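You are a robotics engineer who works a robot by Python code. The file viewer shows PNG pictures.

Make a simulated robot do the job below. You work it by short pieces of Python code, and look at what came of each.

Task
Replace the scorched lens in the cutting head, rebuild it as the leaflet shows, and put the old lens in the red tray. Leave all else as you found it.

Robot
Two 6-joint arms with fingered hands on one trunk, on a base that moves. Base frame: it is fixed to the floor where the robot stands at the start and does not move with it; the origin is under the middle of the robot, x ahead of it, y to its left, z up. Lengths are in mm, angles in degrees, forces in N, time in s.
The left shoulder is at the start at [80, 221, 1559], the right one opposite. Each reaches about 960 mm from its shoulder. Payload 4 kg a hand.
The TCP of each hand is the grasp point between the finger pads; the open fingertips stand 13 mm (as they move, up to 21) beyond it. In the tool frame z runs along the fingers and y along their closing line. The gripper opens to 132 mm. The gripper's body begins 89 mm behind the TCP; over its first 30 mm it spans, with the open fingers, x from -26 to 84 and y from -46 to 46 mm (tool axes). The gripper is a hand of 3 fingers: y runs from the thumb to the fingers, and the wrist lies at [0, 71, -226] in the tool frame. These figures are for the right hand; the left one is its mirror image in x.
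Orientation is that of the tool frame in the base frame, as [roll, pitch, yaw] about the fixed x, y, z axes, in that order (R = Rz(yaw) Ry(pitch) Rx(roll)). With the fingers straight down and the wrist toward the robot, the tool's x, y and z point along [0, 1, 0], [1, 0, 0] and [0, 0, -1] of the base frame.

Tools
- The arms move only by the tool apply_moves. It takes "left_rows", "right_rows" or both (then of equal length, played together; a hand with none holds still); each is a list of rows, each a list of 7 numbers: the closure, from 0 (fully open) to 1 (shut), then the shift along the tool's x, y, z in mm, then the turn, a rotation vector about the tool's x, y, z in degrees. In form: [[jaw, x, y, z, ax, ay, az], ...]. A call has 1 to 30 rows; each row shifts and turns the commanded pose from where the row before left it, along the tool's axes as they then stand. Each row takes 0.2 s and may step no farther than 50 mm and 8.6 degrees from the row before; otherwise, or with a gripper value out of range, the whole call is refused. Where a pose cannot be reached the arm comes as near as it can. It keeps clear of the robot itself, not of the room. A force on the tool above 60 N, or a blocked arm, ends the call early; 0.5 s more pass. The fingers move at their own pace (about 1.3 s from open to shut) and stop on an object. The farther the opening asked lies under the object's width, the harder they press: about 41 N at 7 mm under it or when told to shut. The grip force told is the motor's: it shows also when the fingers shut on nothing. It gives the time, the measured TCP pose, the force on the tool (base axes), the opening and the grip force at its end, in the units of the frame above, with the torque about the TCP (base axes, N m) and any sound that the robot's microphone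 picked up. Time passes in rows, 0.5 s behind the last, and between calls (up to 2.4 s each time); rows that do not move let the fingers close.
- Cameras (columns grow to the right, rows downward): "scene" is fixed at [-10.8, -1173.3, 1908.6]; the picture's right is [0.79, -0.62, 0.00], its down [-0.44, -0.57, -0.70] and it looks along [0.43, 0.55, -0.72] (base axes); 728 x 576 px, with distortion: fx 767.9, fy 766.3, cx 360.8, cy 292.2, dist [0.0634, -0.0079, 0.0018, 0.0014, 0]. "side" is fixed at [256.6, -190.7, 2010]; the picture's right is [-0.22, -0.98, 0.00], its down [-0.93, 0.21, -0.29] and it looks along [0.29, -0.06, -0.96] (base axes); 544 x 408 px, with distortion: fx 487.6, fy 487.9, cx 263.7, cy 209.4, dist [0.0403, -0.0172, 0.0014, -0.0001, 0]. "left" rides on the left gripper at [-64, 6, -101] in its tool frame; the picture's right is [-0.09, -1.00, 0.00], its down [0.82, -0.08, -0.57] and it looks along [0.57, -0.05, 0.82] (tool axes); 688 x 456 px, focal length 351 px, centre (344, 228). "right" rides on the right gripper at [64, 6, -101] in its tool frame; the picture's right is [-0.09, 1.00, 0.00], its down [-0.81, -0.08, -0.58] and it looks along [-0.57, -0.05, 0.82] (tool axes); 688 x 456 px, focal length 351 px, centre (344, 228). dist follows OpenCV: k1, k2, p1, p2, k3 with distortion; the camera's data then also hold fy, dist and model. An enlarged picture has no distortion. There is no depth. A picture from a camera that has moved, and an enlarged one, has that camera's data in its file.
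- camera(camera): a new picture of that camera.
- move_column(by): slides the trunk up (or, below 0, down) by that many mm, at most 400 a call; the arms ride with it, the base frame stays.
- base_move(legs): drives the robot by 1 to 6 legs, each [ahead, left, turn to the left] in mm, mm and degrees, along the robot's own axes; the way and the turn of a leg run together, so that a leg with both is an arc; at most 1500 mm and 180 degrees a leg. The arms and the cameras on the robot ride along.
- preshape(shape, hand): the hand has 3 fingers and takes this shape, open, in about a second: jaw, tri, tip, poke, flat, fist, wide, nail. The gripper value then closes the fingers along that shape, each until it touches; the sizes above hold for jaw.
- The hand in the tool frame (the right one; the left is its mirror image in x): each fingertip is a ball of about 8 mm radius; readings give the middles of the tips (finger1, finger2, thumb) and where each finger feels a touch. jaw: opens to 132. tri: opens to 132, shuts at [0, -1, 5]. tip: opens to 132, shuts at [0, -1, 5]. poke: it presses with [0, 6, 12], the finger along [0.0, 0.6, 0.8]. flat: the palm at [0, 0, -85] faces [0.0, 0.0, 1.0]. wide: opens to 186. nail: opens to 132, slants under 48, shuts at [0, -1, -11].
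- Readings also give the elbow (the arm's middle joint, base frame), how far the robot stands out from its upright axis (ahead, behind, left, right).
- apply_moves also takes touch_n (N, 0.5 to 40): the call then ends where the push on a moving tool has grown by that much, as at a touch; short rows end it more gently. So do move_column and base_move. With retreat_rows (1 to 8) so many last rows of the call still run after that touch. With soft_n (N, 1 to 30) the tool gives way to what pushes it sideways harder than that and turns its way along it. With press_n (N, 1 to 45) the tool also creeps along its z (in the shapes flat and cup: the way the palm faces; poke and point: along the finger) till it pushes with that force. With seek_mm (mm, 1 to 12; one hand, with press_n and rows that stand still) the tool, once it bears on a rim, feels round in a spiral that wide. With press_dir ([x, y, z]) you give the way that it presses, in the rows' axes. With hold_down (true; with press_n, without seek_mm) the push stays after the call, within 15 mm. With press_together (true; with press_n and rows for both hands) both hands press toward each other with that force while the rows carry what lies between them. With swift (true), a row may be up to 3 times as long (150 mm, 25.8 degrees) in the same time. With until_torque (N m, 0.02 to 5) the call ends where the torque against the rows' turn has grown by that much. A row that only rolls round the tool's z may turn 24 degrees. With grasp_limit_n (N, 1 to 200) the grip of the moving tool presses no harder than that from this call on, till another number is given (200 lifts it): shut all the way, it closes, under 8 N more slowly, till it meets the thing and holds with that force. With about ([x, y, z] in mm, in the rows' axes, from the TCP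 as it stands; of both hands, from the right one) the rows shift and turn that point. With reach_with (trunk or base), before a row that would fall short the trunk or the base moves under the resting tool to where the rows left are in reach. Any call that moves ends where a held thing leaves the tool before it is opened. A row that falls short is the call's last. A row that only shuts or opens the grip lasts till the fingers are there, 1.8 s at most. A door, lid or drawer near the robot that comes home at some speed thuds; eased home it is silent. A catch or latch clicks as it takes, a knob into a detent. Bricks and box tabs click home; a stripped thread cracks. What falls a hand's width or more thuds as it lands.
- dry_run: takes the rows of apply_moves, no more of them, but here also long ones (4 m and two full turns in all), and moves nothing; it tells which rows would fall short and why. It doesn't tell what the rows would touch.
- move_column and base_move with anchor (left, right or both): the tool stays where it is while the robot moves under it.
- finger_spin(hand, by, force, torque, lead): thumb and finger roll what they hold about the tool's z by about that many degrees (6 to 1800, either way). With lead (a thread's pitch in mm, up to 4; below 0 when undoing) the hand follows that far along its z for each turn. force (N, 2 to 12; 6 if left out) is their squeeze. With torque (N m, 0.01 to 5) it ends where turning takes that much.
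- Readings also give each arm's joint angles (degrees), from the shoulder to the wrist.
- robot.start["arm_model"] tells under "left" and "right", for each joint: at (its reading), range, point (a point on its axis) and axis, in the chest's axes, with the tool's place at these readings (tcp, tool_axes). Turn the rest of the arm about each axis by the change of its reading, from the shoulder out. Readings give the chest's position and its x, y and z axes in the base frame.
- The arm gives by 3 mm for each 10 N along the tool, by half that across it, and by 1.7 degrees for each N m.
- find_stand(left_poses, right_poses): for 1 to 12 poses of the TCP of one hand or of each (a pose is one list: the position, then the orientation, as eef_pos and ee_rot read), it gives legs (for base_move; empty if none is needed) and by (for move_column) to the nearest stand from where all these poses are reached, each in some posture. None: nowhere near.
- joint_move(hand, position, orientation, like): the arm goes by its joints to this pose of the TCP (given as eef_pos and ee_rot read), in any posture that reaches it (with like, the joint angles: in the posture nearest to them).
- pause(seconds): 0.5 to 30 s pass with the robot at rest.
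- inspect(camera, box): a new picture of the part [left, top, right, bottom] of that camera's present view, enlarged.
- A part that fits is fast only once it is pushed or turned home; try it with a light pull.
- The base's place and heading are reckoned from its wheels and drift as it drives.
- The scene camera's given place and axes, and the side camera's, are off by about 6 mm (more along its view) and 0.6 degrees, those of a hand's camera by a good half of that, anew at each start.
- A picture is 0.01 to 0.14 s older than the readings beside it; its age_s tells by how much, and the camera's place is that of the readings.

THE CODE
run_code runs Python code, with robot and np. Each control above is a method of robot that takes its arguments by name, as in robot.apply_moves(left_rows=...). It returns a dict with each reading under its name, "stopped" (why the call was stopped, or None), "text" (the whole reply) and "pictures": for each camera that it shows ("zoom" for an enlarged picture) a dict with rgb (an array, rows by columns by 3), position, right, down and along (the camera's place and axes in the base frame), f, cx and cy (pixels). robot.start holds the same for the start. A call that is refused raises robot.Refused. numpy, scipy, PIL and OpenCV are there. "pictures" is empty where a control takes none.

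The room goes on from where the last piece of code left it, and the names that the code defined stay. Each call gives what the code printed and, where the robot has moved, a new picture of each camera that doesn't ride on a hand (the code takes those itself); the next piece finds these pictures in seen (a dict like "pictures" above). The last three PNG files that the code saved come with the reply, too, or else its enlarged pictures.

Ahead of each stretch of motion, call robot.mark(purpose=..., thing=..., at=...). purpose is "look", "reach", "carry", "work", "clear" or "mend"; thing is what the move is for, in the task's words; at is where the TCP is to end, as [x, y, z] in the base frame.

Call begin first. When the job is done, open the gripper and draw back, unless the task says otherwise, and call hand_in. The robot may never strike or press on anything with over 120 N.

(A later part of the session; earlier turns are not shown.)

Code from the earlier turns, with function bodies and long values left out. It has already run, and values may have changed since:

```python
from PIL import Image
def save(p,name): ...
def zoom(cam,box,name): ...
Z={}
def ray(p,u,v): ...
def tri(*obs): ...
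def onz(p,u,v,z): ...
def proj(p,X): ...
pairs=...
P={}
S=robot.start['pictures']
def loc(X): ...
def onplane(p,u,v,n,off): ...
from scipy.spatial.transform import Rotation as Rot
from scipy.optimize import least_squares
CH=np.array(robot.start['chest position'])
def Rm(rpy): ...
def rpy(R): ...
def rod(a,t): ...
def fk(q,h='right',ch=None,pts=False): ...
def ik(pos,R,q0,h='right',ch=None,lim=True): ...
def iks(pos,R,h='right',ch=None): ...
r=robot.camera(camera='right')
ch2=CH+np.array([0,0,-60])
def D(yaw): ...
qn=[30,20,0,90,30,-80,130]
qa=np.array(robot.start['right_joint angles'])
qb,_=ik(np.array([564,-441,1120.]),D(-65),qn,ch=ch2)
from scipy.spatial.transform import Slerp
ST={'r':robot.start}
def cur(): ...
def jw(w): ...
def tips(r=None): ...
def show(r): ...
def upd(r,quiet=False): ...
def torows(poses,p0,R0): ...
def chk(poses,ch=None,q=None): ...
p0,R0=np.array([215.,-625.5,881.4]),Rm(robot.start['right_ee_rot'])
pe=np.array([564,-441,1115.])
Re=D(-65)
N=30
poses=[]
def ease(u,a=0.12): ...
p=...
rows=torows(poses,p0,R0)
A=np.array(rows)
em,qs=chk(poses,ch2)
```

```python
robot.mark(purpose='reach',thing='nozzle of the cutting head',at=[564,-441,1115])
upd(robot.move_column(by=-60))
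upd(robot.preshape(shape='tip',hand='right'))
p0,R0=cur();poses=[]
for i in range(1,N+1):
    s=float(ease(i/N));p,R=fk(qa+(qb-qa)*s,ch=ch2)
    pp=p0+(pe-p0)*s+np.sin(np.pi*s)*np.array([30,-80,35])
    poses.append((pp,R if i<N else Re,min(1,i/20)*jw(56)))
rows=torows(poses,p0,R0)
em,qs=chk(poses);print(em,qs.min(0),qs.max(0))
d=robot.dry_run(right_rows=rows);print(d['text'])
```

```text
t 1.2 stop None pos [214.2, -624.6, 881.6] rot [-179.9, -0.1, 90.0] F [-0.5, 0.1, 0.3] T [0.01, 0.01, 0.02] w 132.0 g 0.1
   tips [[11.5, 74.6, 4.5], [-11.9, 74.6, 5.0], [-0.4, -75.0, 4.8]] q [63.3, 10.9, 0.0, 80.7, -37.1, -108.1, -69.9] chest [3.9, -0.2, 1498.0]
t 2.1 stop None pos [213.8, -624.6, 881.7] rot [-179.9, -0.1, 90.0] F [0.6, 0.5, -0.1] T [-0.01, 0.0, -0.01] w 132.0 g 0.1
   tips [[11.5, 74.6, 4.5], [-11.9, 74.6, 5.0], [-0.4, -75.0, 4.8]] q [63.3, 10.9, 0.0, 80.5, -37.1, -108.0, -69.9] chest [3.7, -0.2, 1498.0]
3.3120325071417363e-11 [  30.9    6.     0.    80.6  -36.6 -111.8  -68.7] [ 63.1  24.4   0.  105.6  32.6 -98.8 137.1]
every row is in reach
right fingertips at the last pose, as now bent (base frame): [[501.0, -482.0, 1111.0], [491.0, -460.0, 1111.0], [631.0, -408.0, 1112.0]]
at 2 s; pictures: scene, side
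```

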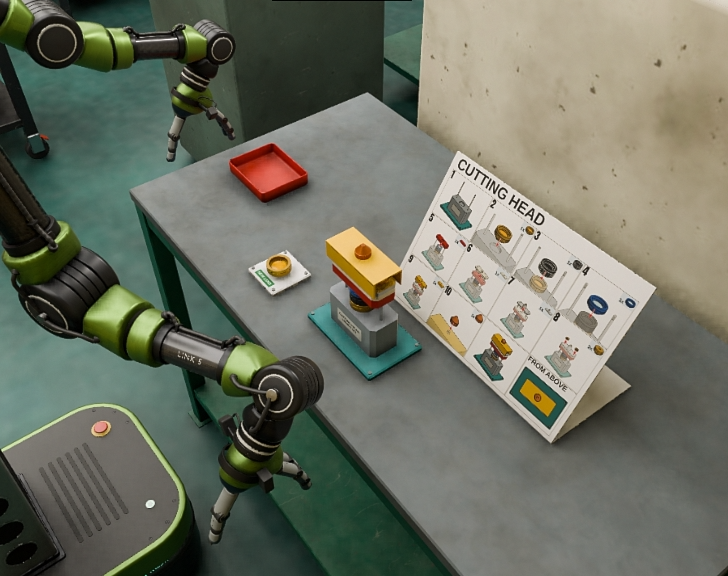

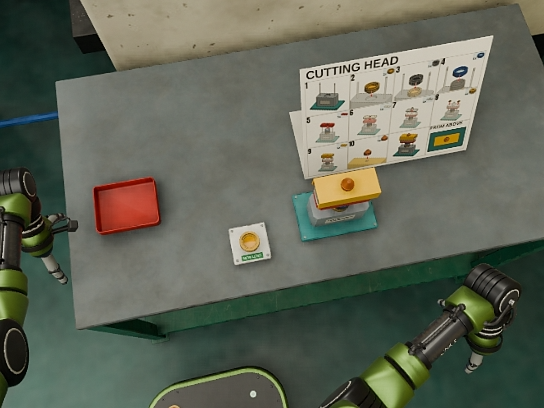

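```python
r=upd(robot.apply_moves(right_rows=rows))
print(r['text'])
H=[]
def hand(name=None,box=None):
    r=robot.camera(camera='right') if box is None else robot.inspect(camera='right',box=box)
    p=r['pictures']['right' if box is None else 'zoom']
    p['tcp']=cur();p['tips']=np.array(ST['r']['right_fingertips'])
    if name: save(p,name)
    H.append(p);print('H',len(H)-1,name,p['position'],p['f'],p['cx'],p['cy'],p['rgb'].shape);return p
h=hand('a.png')
```

```text
t 9.4 stop None pos [562.1, -439.7, 1115.6] rot [179.9, -0.1, -65.2] F [-0.5, 0.8, 0.2] T [-0.01, 0.01, 0.0] w 55.2 g 0.1
   tips [[11.1, 36.2, 4.9], [-11.7, 35.8, 5.0], [0.6, -37.1, 4.1]] q [30.7, 23.6, 0.0, 102.9, 32.4, -99.2, 137.5] chest [4.9, -1.0, 1499.3]
   extra {"right joints allow a turn about the tool's z of": [40.0, -30.0]}
time_s: 9.4
left_eef_pos: [600.0, 219.7, 883.9]
left_ee_rot: [-179.9, -0.1, 89.9]
left_wrist_force: [0.0, -0.2, 0.3]
left_torque: [0.0, 0.02, 0.02]
left_gripper_width: 132.0
left_grasp_force: 0.2
left_shape: jaw
left_fingertips: [[-12.7, 74.4, 5.2], [11.9, 74.2, 5.3], [0.4, -75.3, 3.8]]
left_joint angles: [0.0, 39.0, 0.0, 36.9, 0.0, -115.8, 0.0]
left_elbow: [343.4, 220.2, 1228.2]
right_eef_pos: [562.1, -439.7, 1115.6]
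right_ee_rot: [179.9, -0.1, -65.2]
right_wrist_force: [-0.5, 0.8, 0.2]
right_torque: [-0.01, 0.01, 0.0]
right_gripper_width: 55.2
right_grasp_force: 0.1
right_shape: tip
right_fingertips: [[11.1, 36.2, 4.9], [-11.7, 35.8, 5.0], [0.6, -37.1, 4.1]]
right_joint angles: [30.7, 23.6, 0.0, 102.9, 32.4, -99.2, 137.5]
right_elbow: [237.6, -314.7, 1169.6]
right joints allow a turn about the tool's z of: [40.0, -30.0]
trunk travel left (down, up): [-751.0, 89.0]
robot x, y, heading: [3.0, -0.1, 0.0]
stands out: [726.0, 290.0, 292.0, 527.0]
chest position: [4.9, -1.0, 1499.3]
chest axes: [[1.0, 0.0, -0.0031], [0.0, 1.0, 0.0006], [0.0031, -0.0006, 1.0]]
H 0 a.png [ 584.8 -500.2 1217.6] 351.0 344.0 228.0 (456, 688, 3)
at 9 s; pictures: scene, side, a.png
```

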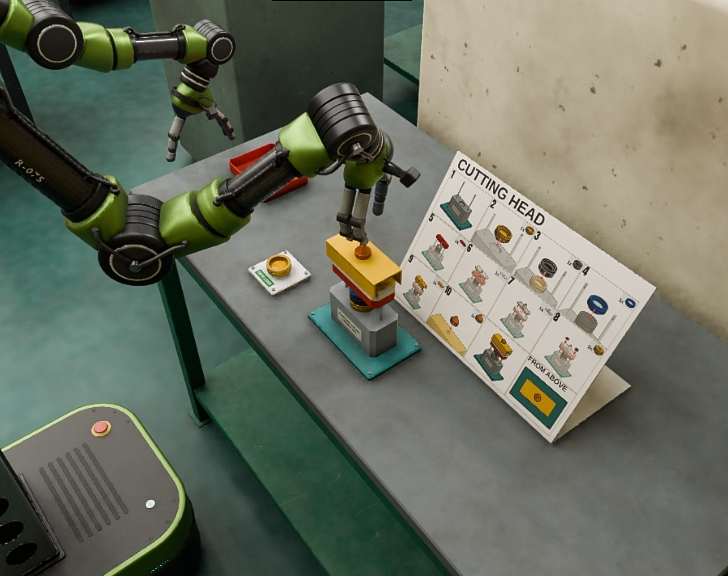

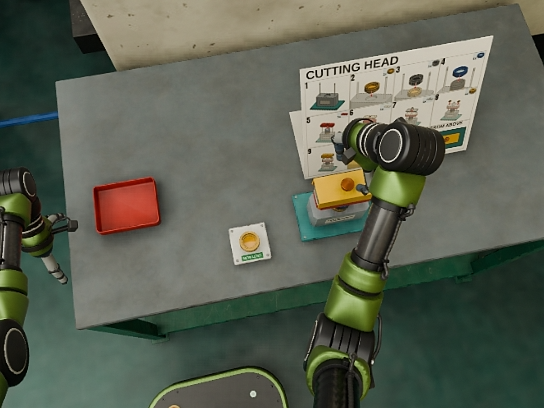

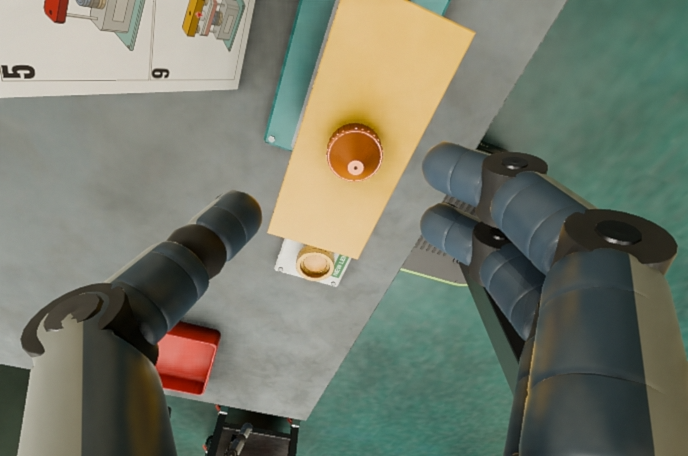

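```python
from PIL import ImageDraw
def overlay(p,name,pts=(),circ=(),lines=(),scale=1):
    im=Image.fromarray(np.asarray(p['rgb']).astype(np.uint8))
    if scale!=1: im=im.resize((im.width*scale,im.height*scale),Image.BICUBIC)
    d=ImageDraw.Draw(im)
    f=lambda X:(proj(p,X)+.5)*scale-.5
    for X in pts:
        u,v=f(X);d.line([u-4,v,u+4,v],fill=(255,0,255));d.line([u,v-4,u,v+4],fill=(255,0,255))
    for X,rad in circ: # spheres
        X=np.array(X);a=X-p['position'];L=np.linalg.norm(a);a/=L;b=np.cross(a,[0,0,1.]);b/=np.linalg.norm(b);c=np.cross(a,b)
        rr=rad*np.sqrt(1-(rad/L)**2);cc=X-a*rad*rad/L
        d.line([tuple(f(cc+rr*(b*np.cos(t)+c*np.sin(t)))) for t in np.linspace(0,2*np.pi,50)],fill=(0,255,0))
    for L in lines: d.line([tuple(f(X)) for X in L],fill=(0,255,255))
    im.save(name)
h1=hand(None,[180,100,500,290])
overlay(h1,'a.png',pts=[P['tip']],circ=[(t,8) for t in tips()],scale=2)
Z['c1']=zoom('scene',[310,185,420,272],'b.png');overlay(Z['c1'],'b.png',pts=[P['tip']],circ=[(t,8) for t in tips()])
Z['s1']=zoom('side',[305,135,395,205],'c.png');overlay(Z['s1'],'c.png',pts=[P['tip']],circ=[(t,8) for t in tips()],scale=2)
print(tips())
```

```text
H 1 None [ 584.8 -500.2 1217.6] 754.7 352.6 298.9 (456, 688, 3)
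[[ 533.9 -465.  1110.8]
 [ 524.7 -444.1 1110.6]
 [ 596.  -424.7 1111.4]]
at 9 s; pictures: a.png, b.png, c.png
```

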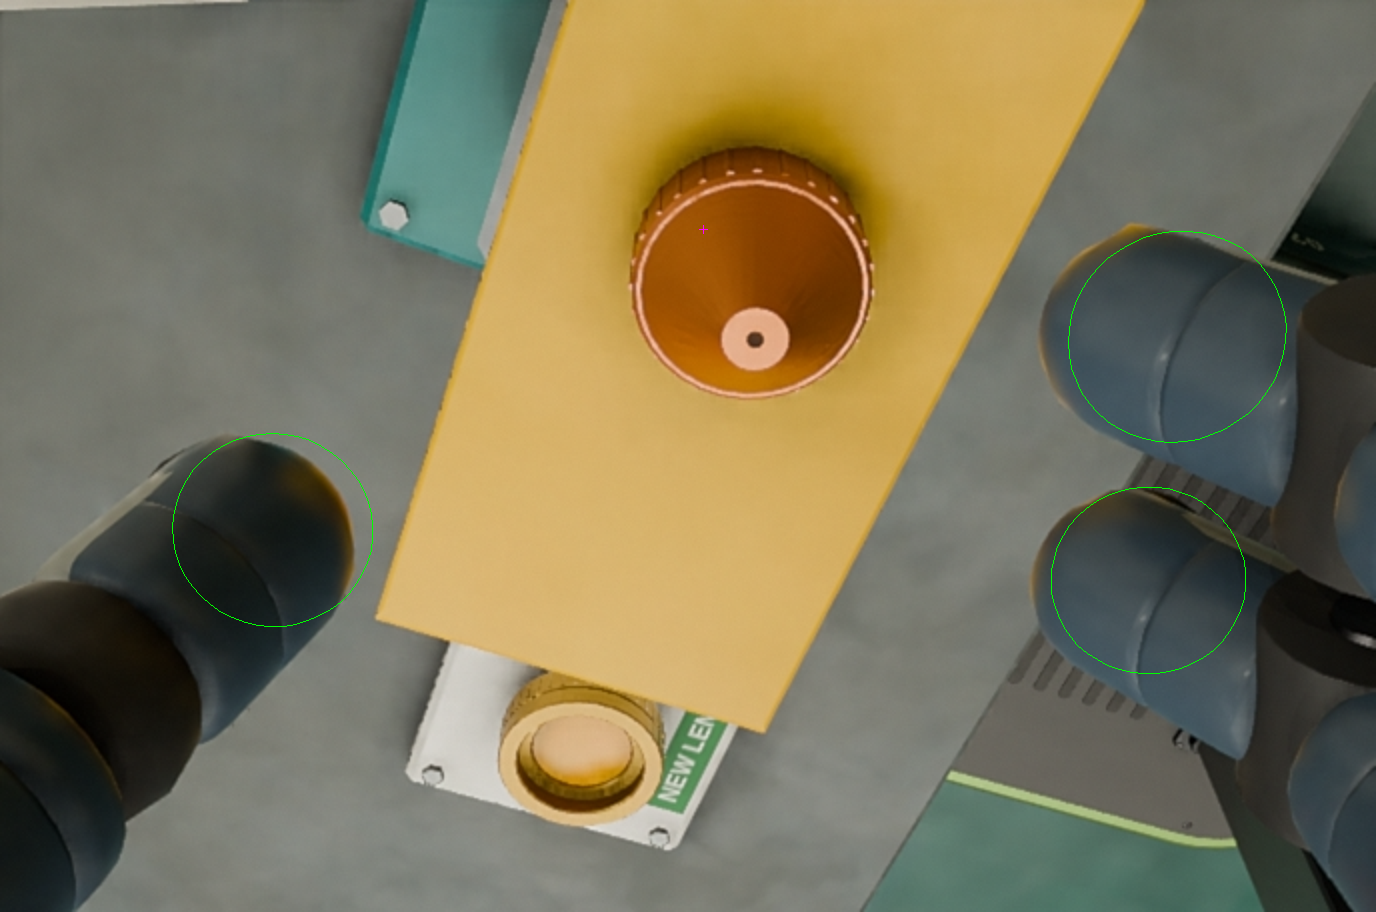

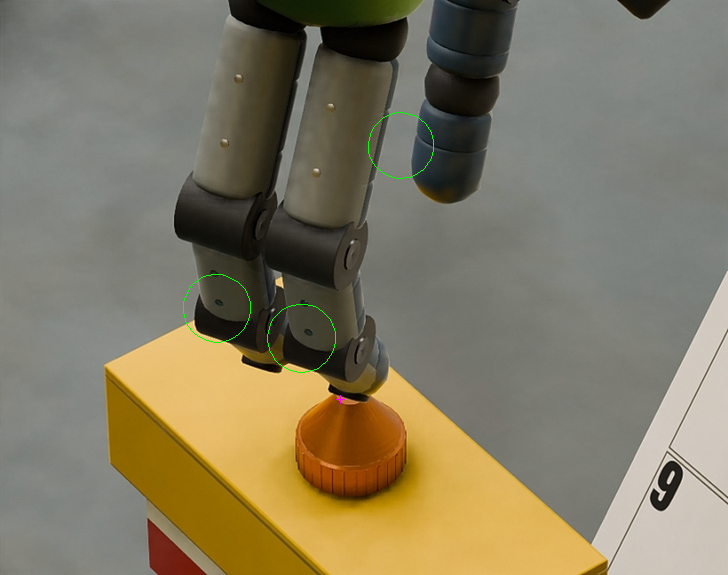

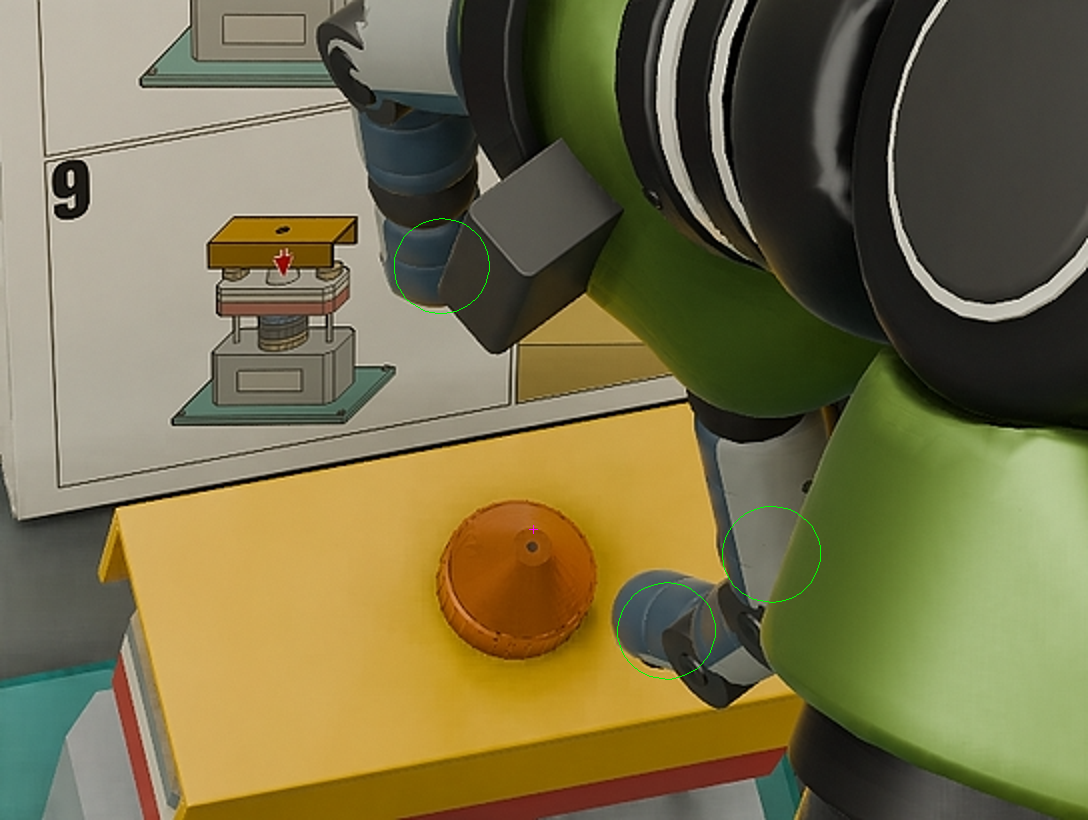

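```python
def tag(p,c): p['cam']=c;return p
for k in Z:
    if k[0]=='s': Z[k]['cam']='side'
    elif k[0]=='c' or 'hand' in k: Z[k]['cam']='scene'
S['scene']['cam']='scene';S['side']['cam']='side'
for p in H: p['cam']='right'
CAL={c:np.zeros(6) for c in ('scene','side','right')}
def fix(p,cal=None):
    cal=cal or CAL;c=cal[p.get('cam','right')];B=np.array([p['right'],p['down'],p['along']],float).T
    U,_,Vt=np.linalg.svd(B);B=U@Vt
    q=dict(p);q['position']=np.array(p['position'])+B@c[:3];B2=B@Rot.from_rotvec(np.radians(c[3:])).as_matrix()
    q['right'],q['down'],q['along']=B2.T;return q
def h2(u,v): return ((u+.5)/2-.5,(v+.5)/2-.5)
OBS=[] # name, pic, u, v, sigma px
for k,(a,b) in pairs.items():
    OBS.append((k,Z[a[0]],a[1],a[2],1.2));OBS.append((k,Z[b[0]],b[1],b[2],1.5))
OBS+=[('table_nl',S['side'],76,329,1.5),('table_nl',S['scene'],131,190,1.5),('table_fl',S['side'],56,82,1.5),('table_fl',S['scene'],368,93,1.5)]
for k,u,v in [('tip',755,339.5),('cov_fl',376,618),('cov_nl',766,733),('lb_fl',433,774),('lb_nl',659,837),('newlens_top',581,763),('bolt_fl',394,215)]:
    OBS.append((k,h1,*h2(u,v),1.0))
OBS+=[('bolt_fl',Z['s_head'],83,179,1.2),('cov_nr',H[0],476,32,1.0),('table_nl',H[0],306,420,1.5)]
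T=tips();KN={'f1_0':(T[0],.5),'f2_0':(T[1],.5),'th_0':(T[2],.5)}
OBS+=[('f1_0',h1,*h2(1150,335),2.5),('f2_0',h1,*h2(1129,580),2.5),('th_0',h1,*h2(254,533),2.5),
 ('th_0',Z['c1'],449,167,3),('f1_0',Z['c1'],356,365,3),('th_0',Z['s1'],*h2(432,258),2),('f2_0',Z['s1'],*h2(661,619),1.5)]
def bundle(verbose=True):
    names=sorted({o[0] for o in OBS});X0={}
    for n in names:
        X0[n]=KN[n][0] if n in KN else tri(*[(fix(o[1]),o[2],o[3]) for o in OBS if o[0]==n])[0]
    cams=['scene','side','right'];sg={'scene':[5,5,9,.5,.5,.5],'side':[5,5,9,.5,.5,.5],'right':[2.5,2.5,3.5,.3,.3,.3]}
    pics={id(o[1]):o[1] for o in OBS}
    def f(x):
        cal={c:x[6*i:6*i+6] for i,c in enumerate(cams)};X={n:x[18+3*i:21+3*i] for i,n in enumerate(names)}
        fp={k:fix(p,cal) for k,p in pics.items()}
        res=[(proj(fp[id(p)],X[n])-[u,v])/s for n,p,u,v,s in OBS]
        res+=[cal[c]/np.array(sg[c]) for c in cams]
        res+=[(X[n]-KN[n][0])/KN[n][1] for n in names if n in KN]
        return np.concatenate(res)
    x0=np.concatenate([CAL[c] for c in cams]+[X0[n] for n in names])
    s=least_squares(f,x0,loss='soft_l1',f_scale=2)
    cov=np.linalg.inv(s.jac.T@s.jac);sd=np.sqrt(np.diag(cov))
    for i,c in enumerate(cams): CAL[c]=s.x[6*i:6*i+6];print(c,np.round(CAL[c],2).tolist(),np.round(sd[6*i:6*i+6],2).tolist())
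    for i,n in enumerate(names):
        P[n]=s.x[18+3*i:21+3*i]
        if verbose: print(n,P[n],sd[18+3*i:21+3*i],[round(float(np.linalg.norm(s.fun[2*j:2*j+2])),1) for j,o in enumerate(OBS) if o[0]==n])
bundle()
```

```text
scene [-4.75, -1.76, 2.1, 0.24, -0.38, 0.38] [3.93, 3.92, 6.9, 0.19, 0.18, 0.24]
side [1.31, 1.93, -4.9, -0.06, -0.05, -0.19] [3.97, 3.46, 5.59, 0.19, 0.23, 0.21]
right [1.54, -0.22, 0.52, -0.03, 0.1, 0.09] [0.6, 0.58, 0.92, 0.2, 0.2, 0.21]
bolt_fl [ 608.6 -351.   867.2] [1.2 1.2 2.8] [0.3, 0.3]
bolt_nl [ 504.5 -348.5  866. ] [1.1 1.3 2.2] [0.2, 0.2]
bolt_nr [ 500.1 -523.2  865.8] [1.1 1.1 2.3] [0.2, 0.2]
cov_fl [ 585.  -371.7 1048.9] [0.6 0.8 1. ] [0.4, 0.6, 0.5]
cov_fr [ 581.1 -504.5 1048.4] [0.7 0.7 1.1] [0.4, 0.3]
cov_nl [ 527.5 -370.3 1049. ] [0.6 0.7 0.9] [1.1, 1.0, 0.7]
cov_nr [ 524.5 -503.2 1047.8] [0.6 0.6 0.9] [0.1, 0.2, 0.2]
f1_0 [ 534.2 -465.1 1110.8] [0.4 0.4 0.4] [0.2, 0.6]
f2_0 [ 524.6 -444.3 1110.6] [0.4 0.4 0.4] [0.1, 0.4]
lb_fl [ 557.6 -179.4  867.4] [1.3 2.  2.5] [0.1, 0.4, 0.5]
lb_fr [ 555.9 -253.4  867. ] [1.1 1.6 2.4] [0.1, 0.1]
lb_nl [ 483.3 -177.5  867.2] [1.3 2.  2.4] [0.2, 0.3, 0.2]
lb_nr [ 481.6 -251.7  866.7] [1.2 1.7 2.3] [0.1, 0.1]
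newlens_top [ 519.6 -215.7  886.4] [1.1 1.8 2.2] [0.1, 0.1, 0.0]
table_fl [1068.2  198.6  853.5] [8.5 8.1 9.5] [0.2, 0.2]
table_nl [411.7 213.6 854.9] [3.1 6.  5.1] [0.4, 0.7, 0.4]
th_0 [ 595.9 -424.4 1111.4] [0.4 0.4 0.4] [0.7, 1.7, 0.9]
tip [ 554.8 -437.2 1070.4] [0.4 0.5 0.8] [0.4, 0.4, 0.2]
at 9 s; pictures: none, as the robot has not moved
```

```python
cs=np.array([P[k] for k in ('cov_fl','cov_fr','cov_nl','cov_nr')]);print(cs.mean(0))
dv=(P['cov_fl']+P['cov_nl']-P['cov_fr']-P['cov_nr'])/2;print(np.linalg.norm(dv),np.degrees(np.arctan2(-dv[0],dv[1])))
dv2=P['bolt_nl']-P['bolt_nr'];print(np.degrees(np.arctan2(-dv2[0],dv2[1])))
C0=np.array([554.7,-437.3]);yaw0=np.radians(-1.5)
ex=np.array([np.cos(yaw0),np.sin(yaw0),0]); ey=np.array([-np.sin(yaw0),np.cos(yaw0),0])
def W(a,b,z): return np.array([*C0,0])+a*ex+b*ey+np.array([0,0,z])
def ring(c,r,n=60): return [np.array(c)+r*np.array([np.cos(t),np.sin(t),0]) for t in np.linspace(0,2*np.pi,n)]
pc=fix(Z['c_head']);pb=fix(Z['c_base'])
print('cover skirt bottom',onplane(pc,411,416,ex,-28.5),onplane(pc,163,183,ex,-28.5))
print('rod base',onplane(pb,452,218,ex,0), 'left rod',onplane(pb,263,38,ex,0))
for w in (24,25):
    print(w,'red',onplane(pc,397,458,ex,-w),onplane(pc,397,421,ex,-w),onplane(pc,194,263,ex,-w),onplane(pc,193,227,ex,-w),onplane(pc,192,212,ex,-w))
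for L in (63,64):
    print(L,[onplane(pc,u,v,ey,-L) for u,v in [(432,463),(432,424),(432,402),(432,384),(517,415),(518,377),(519,356),(520,338)]])
overlay(fix(Z['c_head']),'a.png',lines=[ring(W(0,0,1048.5),13.7),ring(W(0,0,1058),13.7),ring(W(0,0,1070.4),3.7),ring(W(0,0,935),24),ring(W(0,-51,1021),13)],scale=2)
overlay(fix(h1),'b.png',lines=[ring(W(0,0,1048.5),13.7),ring(W(0,0,1058),13.7),ring(W(0,0,1070.4),3.7)],circ=[(t,8.3) for t in tips()],scale=2)
for u,v in [(95,130),(382,84),(410,300),(115,348)]: print('tray',onz(fix(Z['s_tray']),u,v,878))
for u,v in [(76,329),(300,286),(540,243)]: print('edge',onz(fix(S['side']),u,v,851))
pl=fix(Z['c_lens']);X=onz(pl,317,470,862);print(X);
o,d=ray(pl,317,487);print('holder bottom',o+d*((P['lb_nr'][0]-7.5-o[0])/d[0]))
o,d=ray(pb,387,554);print('teal bottom',o+d*((P['bolt_nr'][0]-9-o[0])/d[0]))
```

```text
[ 554.5 -437.4 1048.5]
132.92239266218982 -1.4797833722689857
-1.4498246705951126
cover skirt bottom [ -28.5  -67.  1015.2] [ -28.5   67.2 1013.8]
rod base [ -0.  -50.  932.9] left rod [ -0.   51.2 931.5]
24 red [-24.  -53.9 982.2] [-24.  -53.9 999.2] [-24.   58.  981.8] [-24.   57.5 998.7] [ -24.    57.6 1005.4]
25 red [-25.  -55.2 984. ] [ -25.   -55.2 1000.9] [-25.   56.4 983.6] [ -25.    55.9 1000.5] [ -25.    56.1 1007.1]
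63 [array([-17. , -63. , 983.1]), array([ -17.2,  -63. , 1001.1]), array([ -17.2,  -63. , 1011.1]), array([ -17.3,  -63. , 1019.1]), array([ 17.2, -63. , 983.5]), array([  17.1,  -63. , 1000.9]), array([  17.3,  -63. , 1010.3]), array([  17.4,  -63. , 1018.2])]
64 [array([-17.8, -64. , 984.5]), array([ -17.9,  -64. , 1002.4]), array([ -18. ,  -64. , 1012.4]), array([ -18.1,  -64. , 1020.4]), array([ 16.4, -64. , 984.9]), array([  16.3,  -64. , 1002.3]), array([  16.4,  -64. , 1011.6]), array([  16.6,  -64. , 1019.5])]
tray [738.2 130.9 878. ]
tray [731.4 -16.3 878. ]
tray [614.1 -12.5 878. ]
tray [621.2 134.6 878. ]
edge [411.8 216.1 851. ]
edge [ 395.1 -311.1  851. ]
edge [ 373.1 -901.8  851. ]
[ 475.2 -259.4  862. ]
holder bottom [ 474.1 -260.2  856.4]
teal bottom [ 491.1 -532.6  858. ]
at 9 s; pictures: a.png, b.png
```

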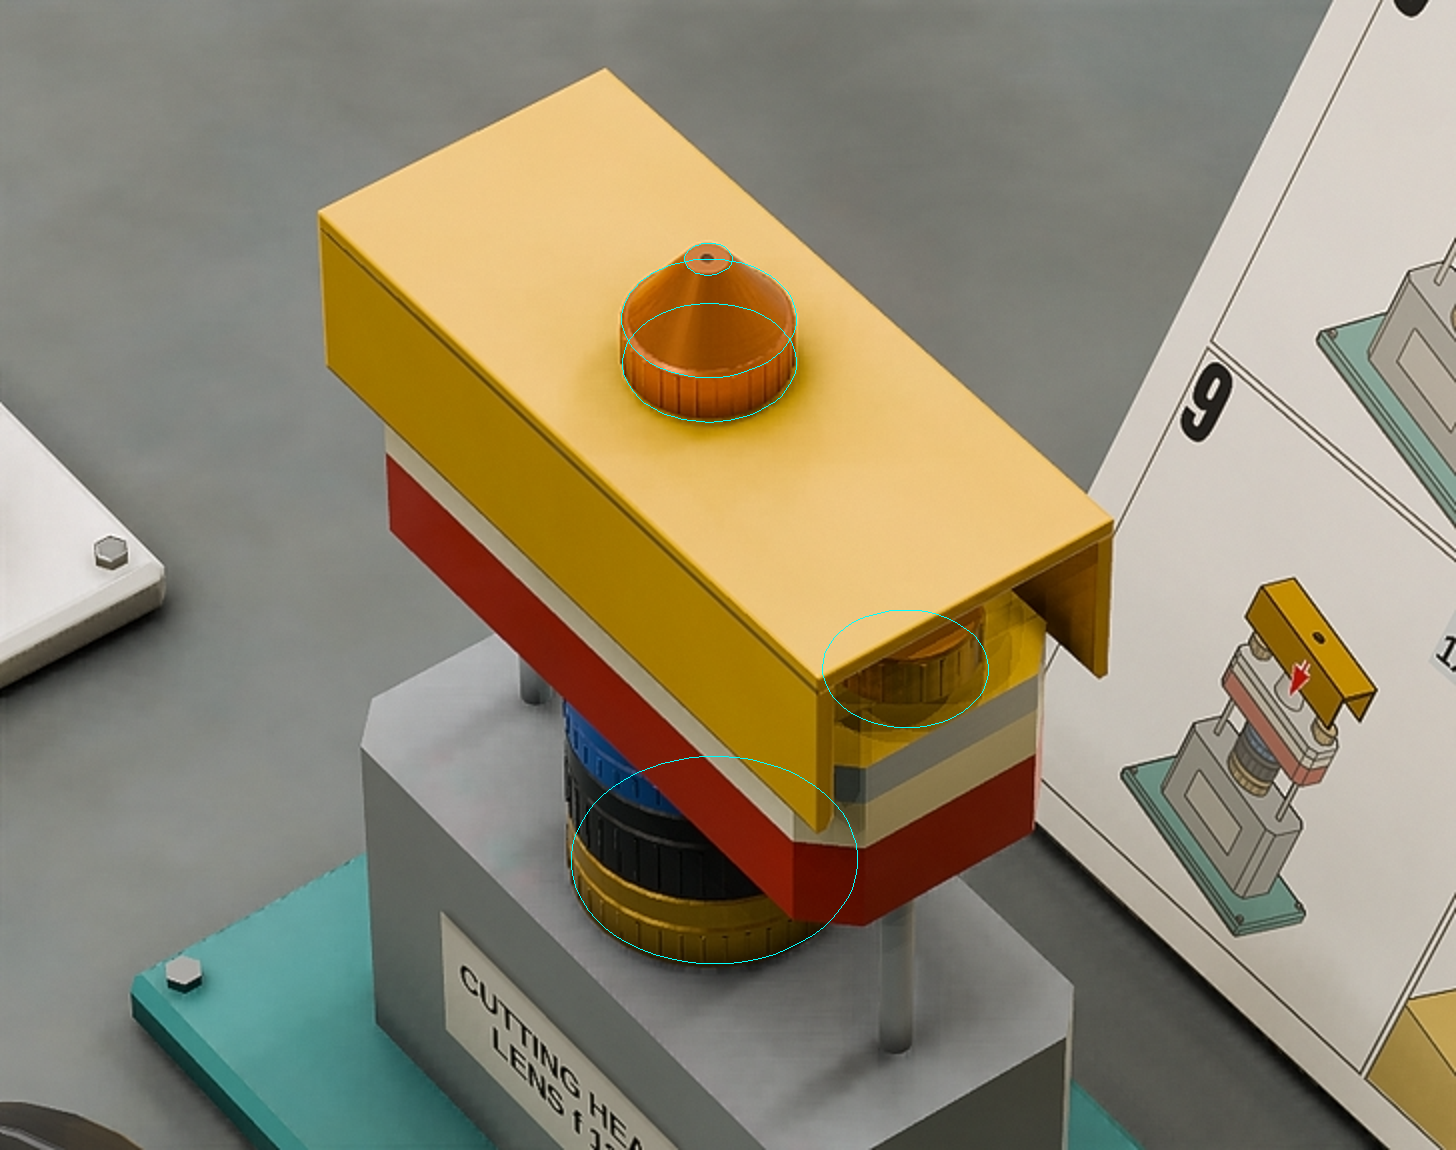

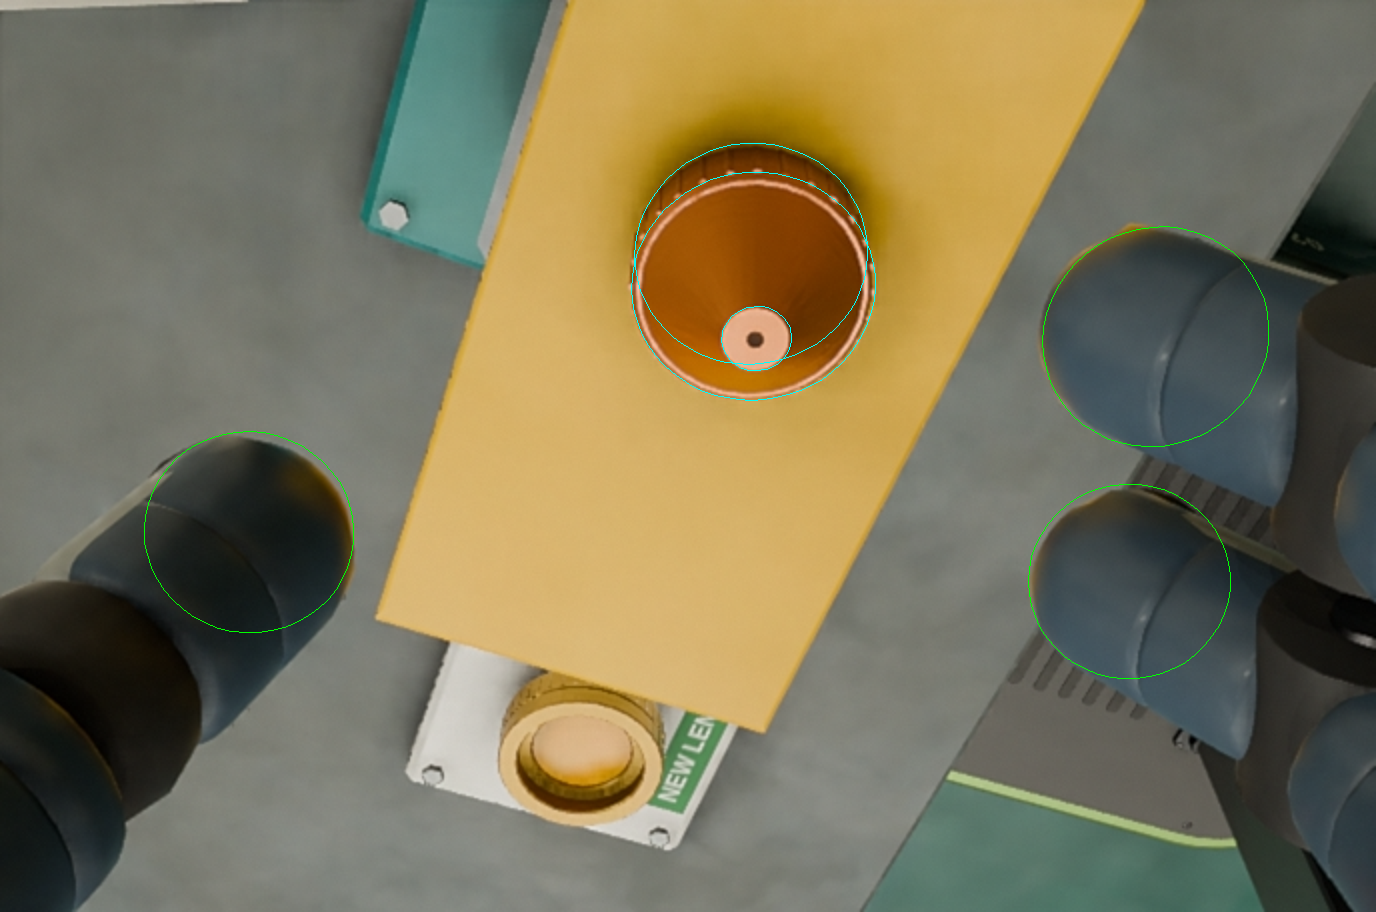

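```python
ST['jaw']=jw(56)
def send(poses,quiet=False,**kw):
    p0,R0=cur();rows=torows(poses,p0,R0)
    r=robot.apply_moves(right_rows=rows,**kw);ST['jaw']=rows[-1][0];upd(r,quiet)
    if not quiet: print('   err',np.array(r['right_eef_pos'])-poses[-1][0])
    return r
def lin(pos,R=None,w=None,n=4,smooth=True,**kw):
    p0,R0=cur();R=R0 if R is None else R;pos=np.array(pos,float);j0=ST['jaw'];j1=j0 if w is None else jw(w)
    sl=Slerp([0,1],Rot.from_matrix([R0,R]));poses=[]
    for i in range(1,n+1):
        s=float(np.clip(ease(i/n,0.3),0,1)) if smooth else i/n
        poses.append((p0+(pos-p0)*s,sl(s).as_matrix(),j0+(j1-j0)*s))
    return send(poses,**kw)
robot.mark(purpose='reach',thing='nozzle of the cutting head',at=[554.7,-437.3,1062])
r=lin([554.7,-437.3,1076],D(-65),w=39,n=5)
h=hand(None,[200,110,480,295]);h['cam']='right'
overlay(fix(h),'a.png',lines=[ring(W(0,0,1048.5),13.7),ring(W(0,0,1058.3),13.7),ring(W(0,0,1070.4),3.7)],circ=[(t,8.3) for t in tips()],scale=2)
```

```text
t 10.9 stop None pos [557.1, -437.6, 1076.1] rot [-179.8, 0.2, -64.6] F [-0.9, 0.2, -0.2] T [-0.02, -0.02, 0.01] w 36.9 g 0.0
   tips [[12.1, 27.2, 6.1], [-12.1, 27.2, 5.5], [-0.3, -28.2, 4.4]] q [31.1, 20.1, 0.0, 101.0, 32.8, -95.0, 134.2] chest [4.7, -1.0, 1499.3]
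   extra {"right joints allow a turn about the tool's z of": [40.0, -40.0]}
   err [ 2.4 -0.3  0.1]
H 2 None [ 577.7 -498.6 1177.3] 862.5 353.8 290.7 (456, 688, 3)
at 11 s; pictures: scene, side, a.png
```

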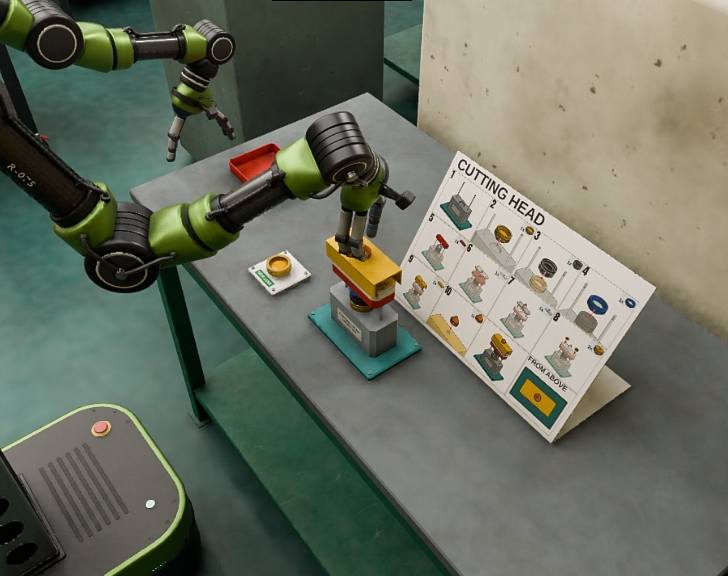

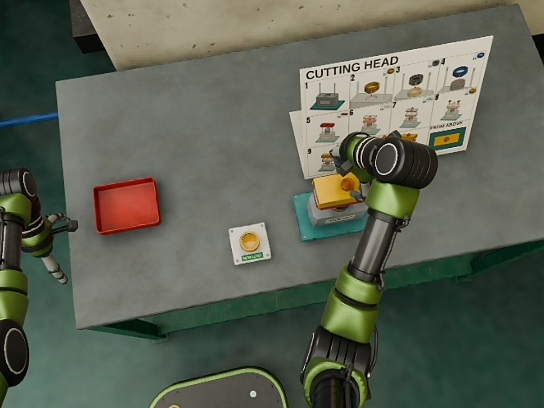

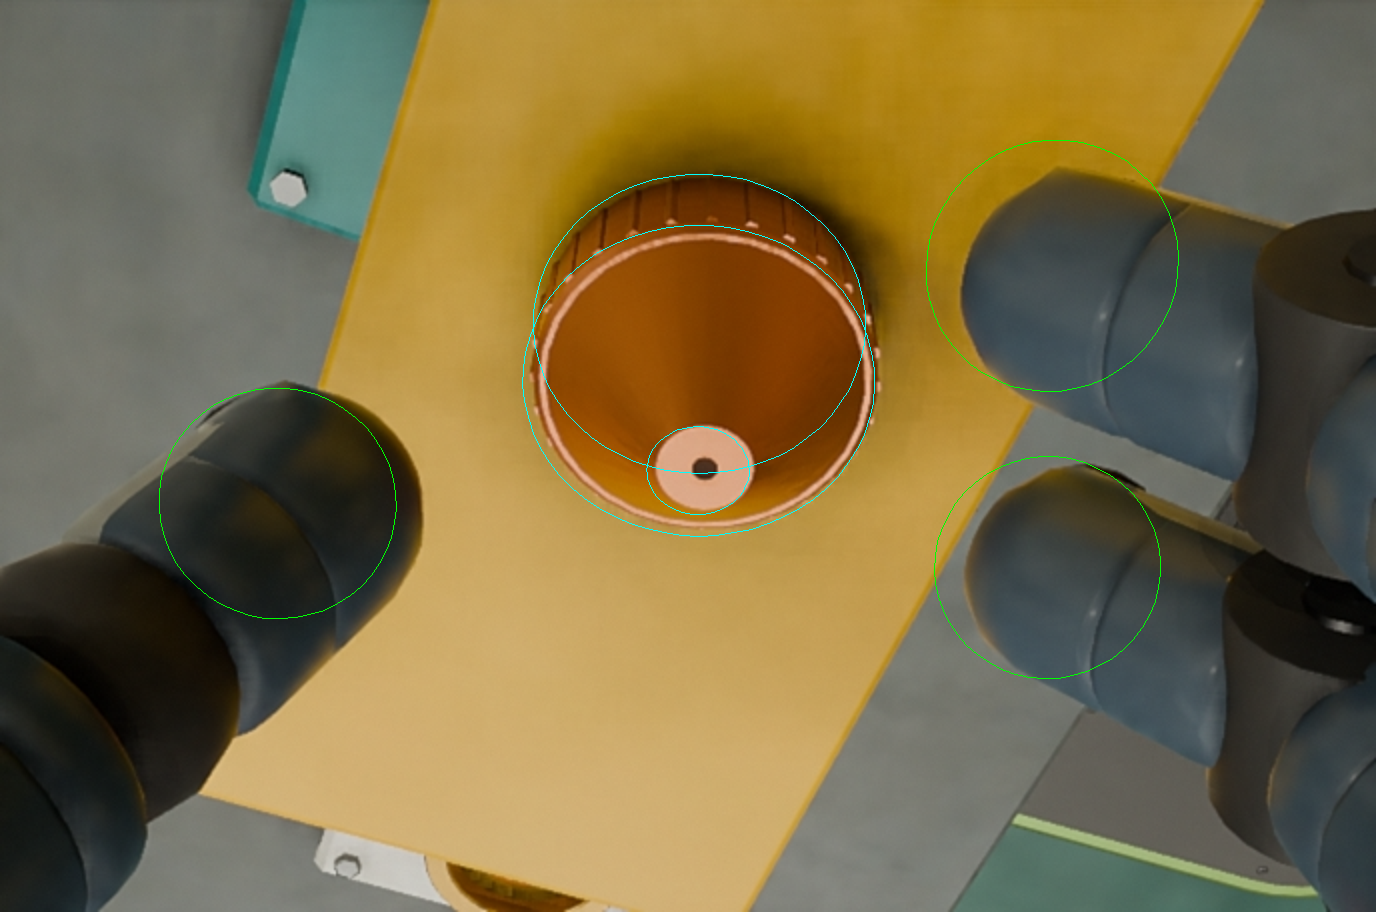

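```python
np.set_printoptions(precision=4,suppress=True)
def Bm(p):
    B=np.array([p['right'],p['down'],p['along']],float).T;U,_,Vt=np.linalg.svd(B);return U@Vt
for p in (H[0],H[2]):
    tp,tR=p['tcp'];print(tR.T@(p['position']-tp));print((tR.T@Bm(p)).T)
rl=robot.camera(camera='left');pl=rl['pictures']['left'];RL=Rm(ST['r']['left_ee_rot'])
print(RL.T@(pl['position']-np.array(ST['r']['left_eef_pos'])),pl['position']);print((RL.T@Bm(pl)).T);print((Rm([180,0,90]).T@Bm(pl)).T)
print(rl.keys(), rl['text'])
print(ST['r']['left_eef_pos'],ST['r']['left_ee_rot'])
np.set_printoptions(precision=1,suppress=True)
save(pl,'a.png')
```

```text
[  64.62      4.9481 -101.8789]
[[-0.0911  0.9958  0.0016]
 [-0.8149 -0.0736 -0.5749]
 [-0.5724 -0.0537  0.8182]]
[  63.5859    7.2023 -101.4483]
[[-0.0953  0.9954 -0.0001]
 [-0.8155 -0.0781 -0.5735]
 [-0.5709 -0.0546  0.8192]]
[-62.6131   7.8364 -99.2233] [607.8 156.9 983. ]
[[-0.0938 -0.9956 -0.0021]
 [ 0.8133 -0.0754 -0.5769]
 [ 0.5742 -0.0559  0.8168]]
[[-0.0921 -0.9957 -0.0037]
 [ 0.8125 -0.073  -0.5784]
 [ 0.5757 -0.0563  0.8157]]
dict_keys(['stopped', 'text', 'taken', 'pictures']) taken
[599.9, 219.7, 883.9] [-179.9, -0.1, 89.9]
at 11 s; pictures: a.png
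```

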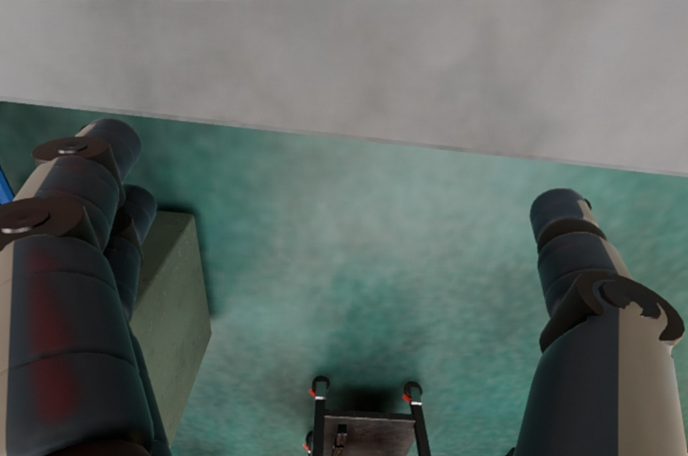

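```python
Mm=np.array([[-0.0932,0.9956,0.0005],[-0.8148,-0.0757,-0.5747],[-0.5722,-0.0542,0.8183]]).T
U,_,Vt=np.linalg.svd(Mm);Mm=U@Vt;tm=np.array([64,6,-101.])
def posecam(p):
    R=Bm(p)@Mm.T;return np.array(p['position'])-R@tm,R
def cur():
    if ST.get('pose_for') is not ST['r']:
        p=robot.camera(camera='right')['pictures']['right'];p['cam']='right';ST['pic']=p;ST['pose']=posecam(p);ST['pose_for']=ST['r']
    return ST['pose']
def tips(r=None):
    p,R=cur();return np.array([p+R@np.array(t) for t in ST['r']['right_fingertips']])
def hand(name=None,box=None):
    r=robot.camera(camera='right') if box is None else robot.inspect(camera='right',box=box)
    p=r['pictures']['right' if box is None else 'zoom'];p['cam']='right'
    p['tips']=np.array(ST['r']['right_fingertips'])
    if name: save(p,name)
    H.append(p);print('H',len(H)-1,name);return p
for p in H: print(posecam(p)[0],np.round(rpy(posecam(p)[1]),2).tolist())
def tp(p,t): a,R=posecam(p);return a+R@np.array(t)
KN={'f1_0':(tp(H[0],[11.8,36.0,5]),.35),'f2_0':(tp(H[0],[-11.8,36,5]),.35),'th_0':(tp(H[0],[0,-37.1,4.2]),.35),
    'f1_1':(tp(H[2],[11.8,27.2,5.4]),.35),'f2_1':(tp(H[2],[-11.8,27.2,5.4]),.35),'th_1':(tp(H[2],[0,-28.2,4.3]),.35)}
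OBS+=[('f1_1',H[2],*h2(1085,287),2.5),('f2_1',H[2],*h2(1076,573),2.5),('th_1',H[2],*h2(306,502),2.5),('tip',H[2],*h2(705,468),1),('bolt_fl',H[2],*h2(289,187),1),('lb_fl',H[2],*h2(347,865),1)]
bundle()
```

```text
[ 563.3 -439.8 1116.5] [179.95, -0.09, -65.08]
[ 563.3 -439.8 1116.5] [179.95, -0.09, -65.08]
[ 555.9 -437.9 1076.4] [-179.85, 0.12, -64.73]
scene [-2.22, -6.43, -3.79, 0.03, -0.45, 0.23] [3.66, 4.18, 6.53, 0.19, 0.17, 0.23]
side [0.25, -0.04, -8.23, -0.16, -0.01, -0.39] [3.86, 3.3, 5.31, 0.18, 0.22, 0.21]
right [0.13, 0.11, -0.67, 0.13, 0.27, -0.01] [0.49, 0.44, 0.7, 0.18, 0.19, 0.19]
bolt_fl [ 609.2 -351.1  864.8] [1.  1.2 2.4] [1.7, 0.2, 1.4]
bolt_nl [ 504.8 -348.9  864.7] [1.  1.3 2.1] [0.3, 0.2]
bolt_nr [ 500.9 -524.4  864.8] [1.  1.  2.2] [0.3, 0.3]
cov_fl [ 585.9 -371.5 1048.7] [0.5 0.7 0.9] [0.7, 0.9, 0.8]
cov_fr [ 582.4 -504.9 1048.5] [0.7 0.6 1.1] [0.3, 0.3]
cov_nl [ 528.2 -370.3 1048.9] [0.5 0.7 0.8] [0.9, 1.1, 0.6]
cov_nr [ 525.6 -503.8 1048. ] [0.5 0.5 0.9] [0.2, 0.1, 0.1]
f1_0 [ 535.6 -465.6 1111.6] [0.3 0.3 0.3] [0.4, 0.1]
f1_1 [ 536.3 -460.1 1071. ] [0.3 0.3 0.3] [0.2]
f2_0 [ 525.6 -444.4 1111.4] [0.3 0.3 0.3] [0.4, 0.6]
f2_1 [ 526.2 -438.8 1071.1] [0.3 0.3 0.3] [0.4]
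lb_fl [ 557.6 -179.   865.1] [1.2 1.9 2.2] [0.2, 1.1, 0.5, 2.0]
lb_fr [ 556.1 -253.3  865.4] [1.  1.6 2.2] [0.0, 0.0]
lb_nl [ 483.  -177.2  865.5] [1.2 2.  2.2] [0.3, 0.3, 0.4]
lb_nr [ 481.5 -251.7  865.2] [1.1 1.6 2.1] [0.1, 0.1]
newlens_top [ 519.6 -215.4  884.9] [1.1 1.7 2. ] [0.1, 0.2, 0.3]
table_fl [1070.   202.7  849.1] [8.3 8.  9.6] [0.2, 0.2]
table_nl [409.9 215.5 852.2] [3.  5.9 4.9] [0.4, 0.8, 0.4]
th_0 [ 597.  -424.2 1112.2] [0.3 0.3 0.3] [1.1, 1.2, 0.9]
th_1 [ 581.7 -425.8 1072.2] [0.3 0.3 0.3] [0.7]
tip [ 555.6 -437.5 1070.6] [0.3 0.4 0.7] [0.2, 0.3, 2.0, 1.2]
at 11 s; pictures: none, as the robot has not moved
```

```python
C0=np.array([555.6,-437.5])
def send(poses,quiet=False,**kw):
    p0,R0=cur();rows=torows(poses,p0,R0)
    r=robot.apply_moves(right_rows=rows,**kw);ST['jaw']=rows[-1][0];upd(r,quiet)
    if not quiet: p,R=cur();print('   cam pose',p,np.round(rpy(R),2).tolist(),'err',p-poses[-1][0])
    return r
r=lin([555.6,-437.5,1059.5],D(-65),n=6,touch_n=2)
print(r['text'][:300])
h=hand(None,[200,110,480,295])
overlay(fix(h),'a.png',lines=[ring(W(0,0,1048.5),13.7),ring(W(0,0,1058.3),13.7),ring(W(0,0,1070.4),3.7)],circ=[(t,8.3) for t in tips()],scale=2)
Z['c2']=zoom('scene',[325,220,400,280],'b.png')
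```

```text
t 12.8 stop stopped in row 6 (right hand): the force on the tool changed by as much as was asked; the commanded pose now lies on the row's line, as far along as the tool got pos [556.9, -436.9, 1061.8] rot [-179.9, 0.1, -64.8] F [-0.7, -0.3, 1.1] T [-0.01, 0.0, -0.03] w 37.5 g 0.0
   tips [[12.2, 28.2, 4.7], [-11.8, 26.6, 5.1], [-0.3, -28.2, 4.4]] q [31.0, 19.1, 0.0, 99.8, 32.5, -93.1, 133.2] chest [4.8, -1.0, 1499.3]
   extra {'right_touch': [None, None, [-1.5, -31.1, 15.0]], "right joints allow a turn about the tool's z of": [40.0, -40.0], 'stopped in row 6 (right hand)': "the force on the tool changed by as much as was asked; the commanded pose now lies on the row's line, as far along as the tool got"}
   cam pose [ 555.4 -436.2 1061.3] [-179.97, 0.11, -64.7] err [-0.2  1.3  1.8]
time_s: 12.8
left_eef_pos: [600.2, 219.7, 883.9]
left_ee_rot: [-179.9, -0.1, 89.9]
left_wrist_force: [0.2, 1.0, 0.3]
left_torque: [0.01, -0.03, -0.01]
left_gripper_width: 132.0
left_grasp_force: 0.1
left_shape: jaw
left_fingertips: [[-12.7, 74.4, 5.2], [11.9, 74.2, 5.3], [0.4, -75.3, 3.8]]
left_join
H 3 None
at 13 s; pictures: scene, side, a.png, b.png
```

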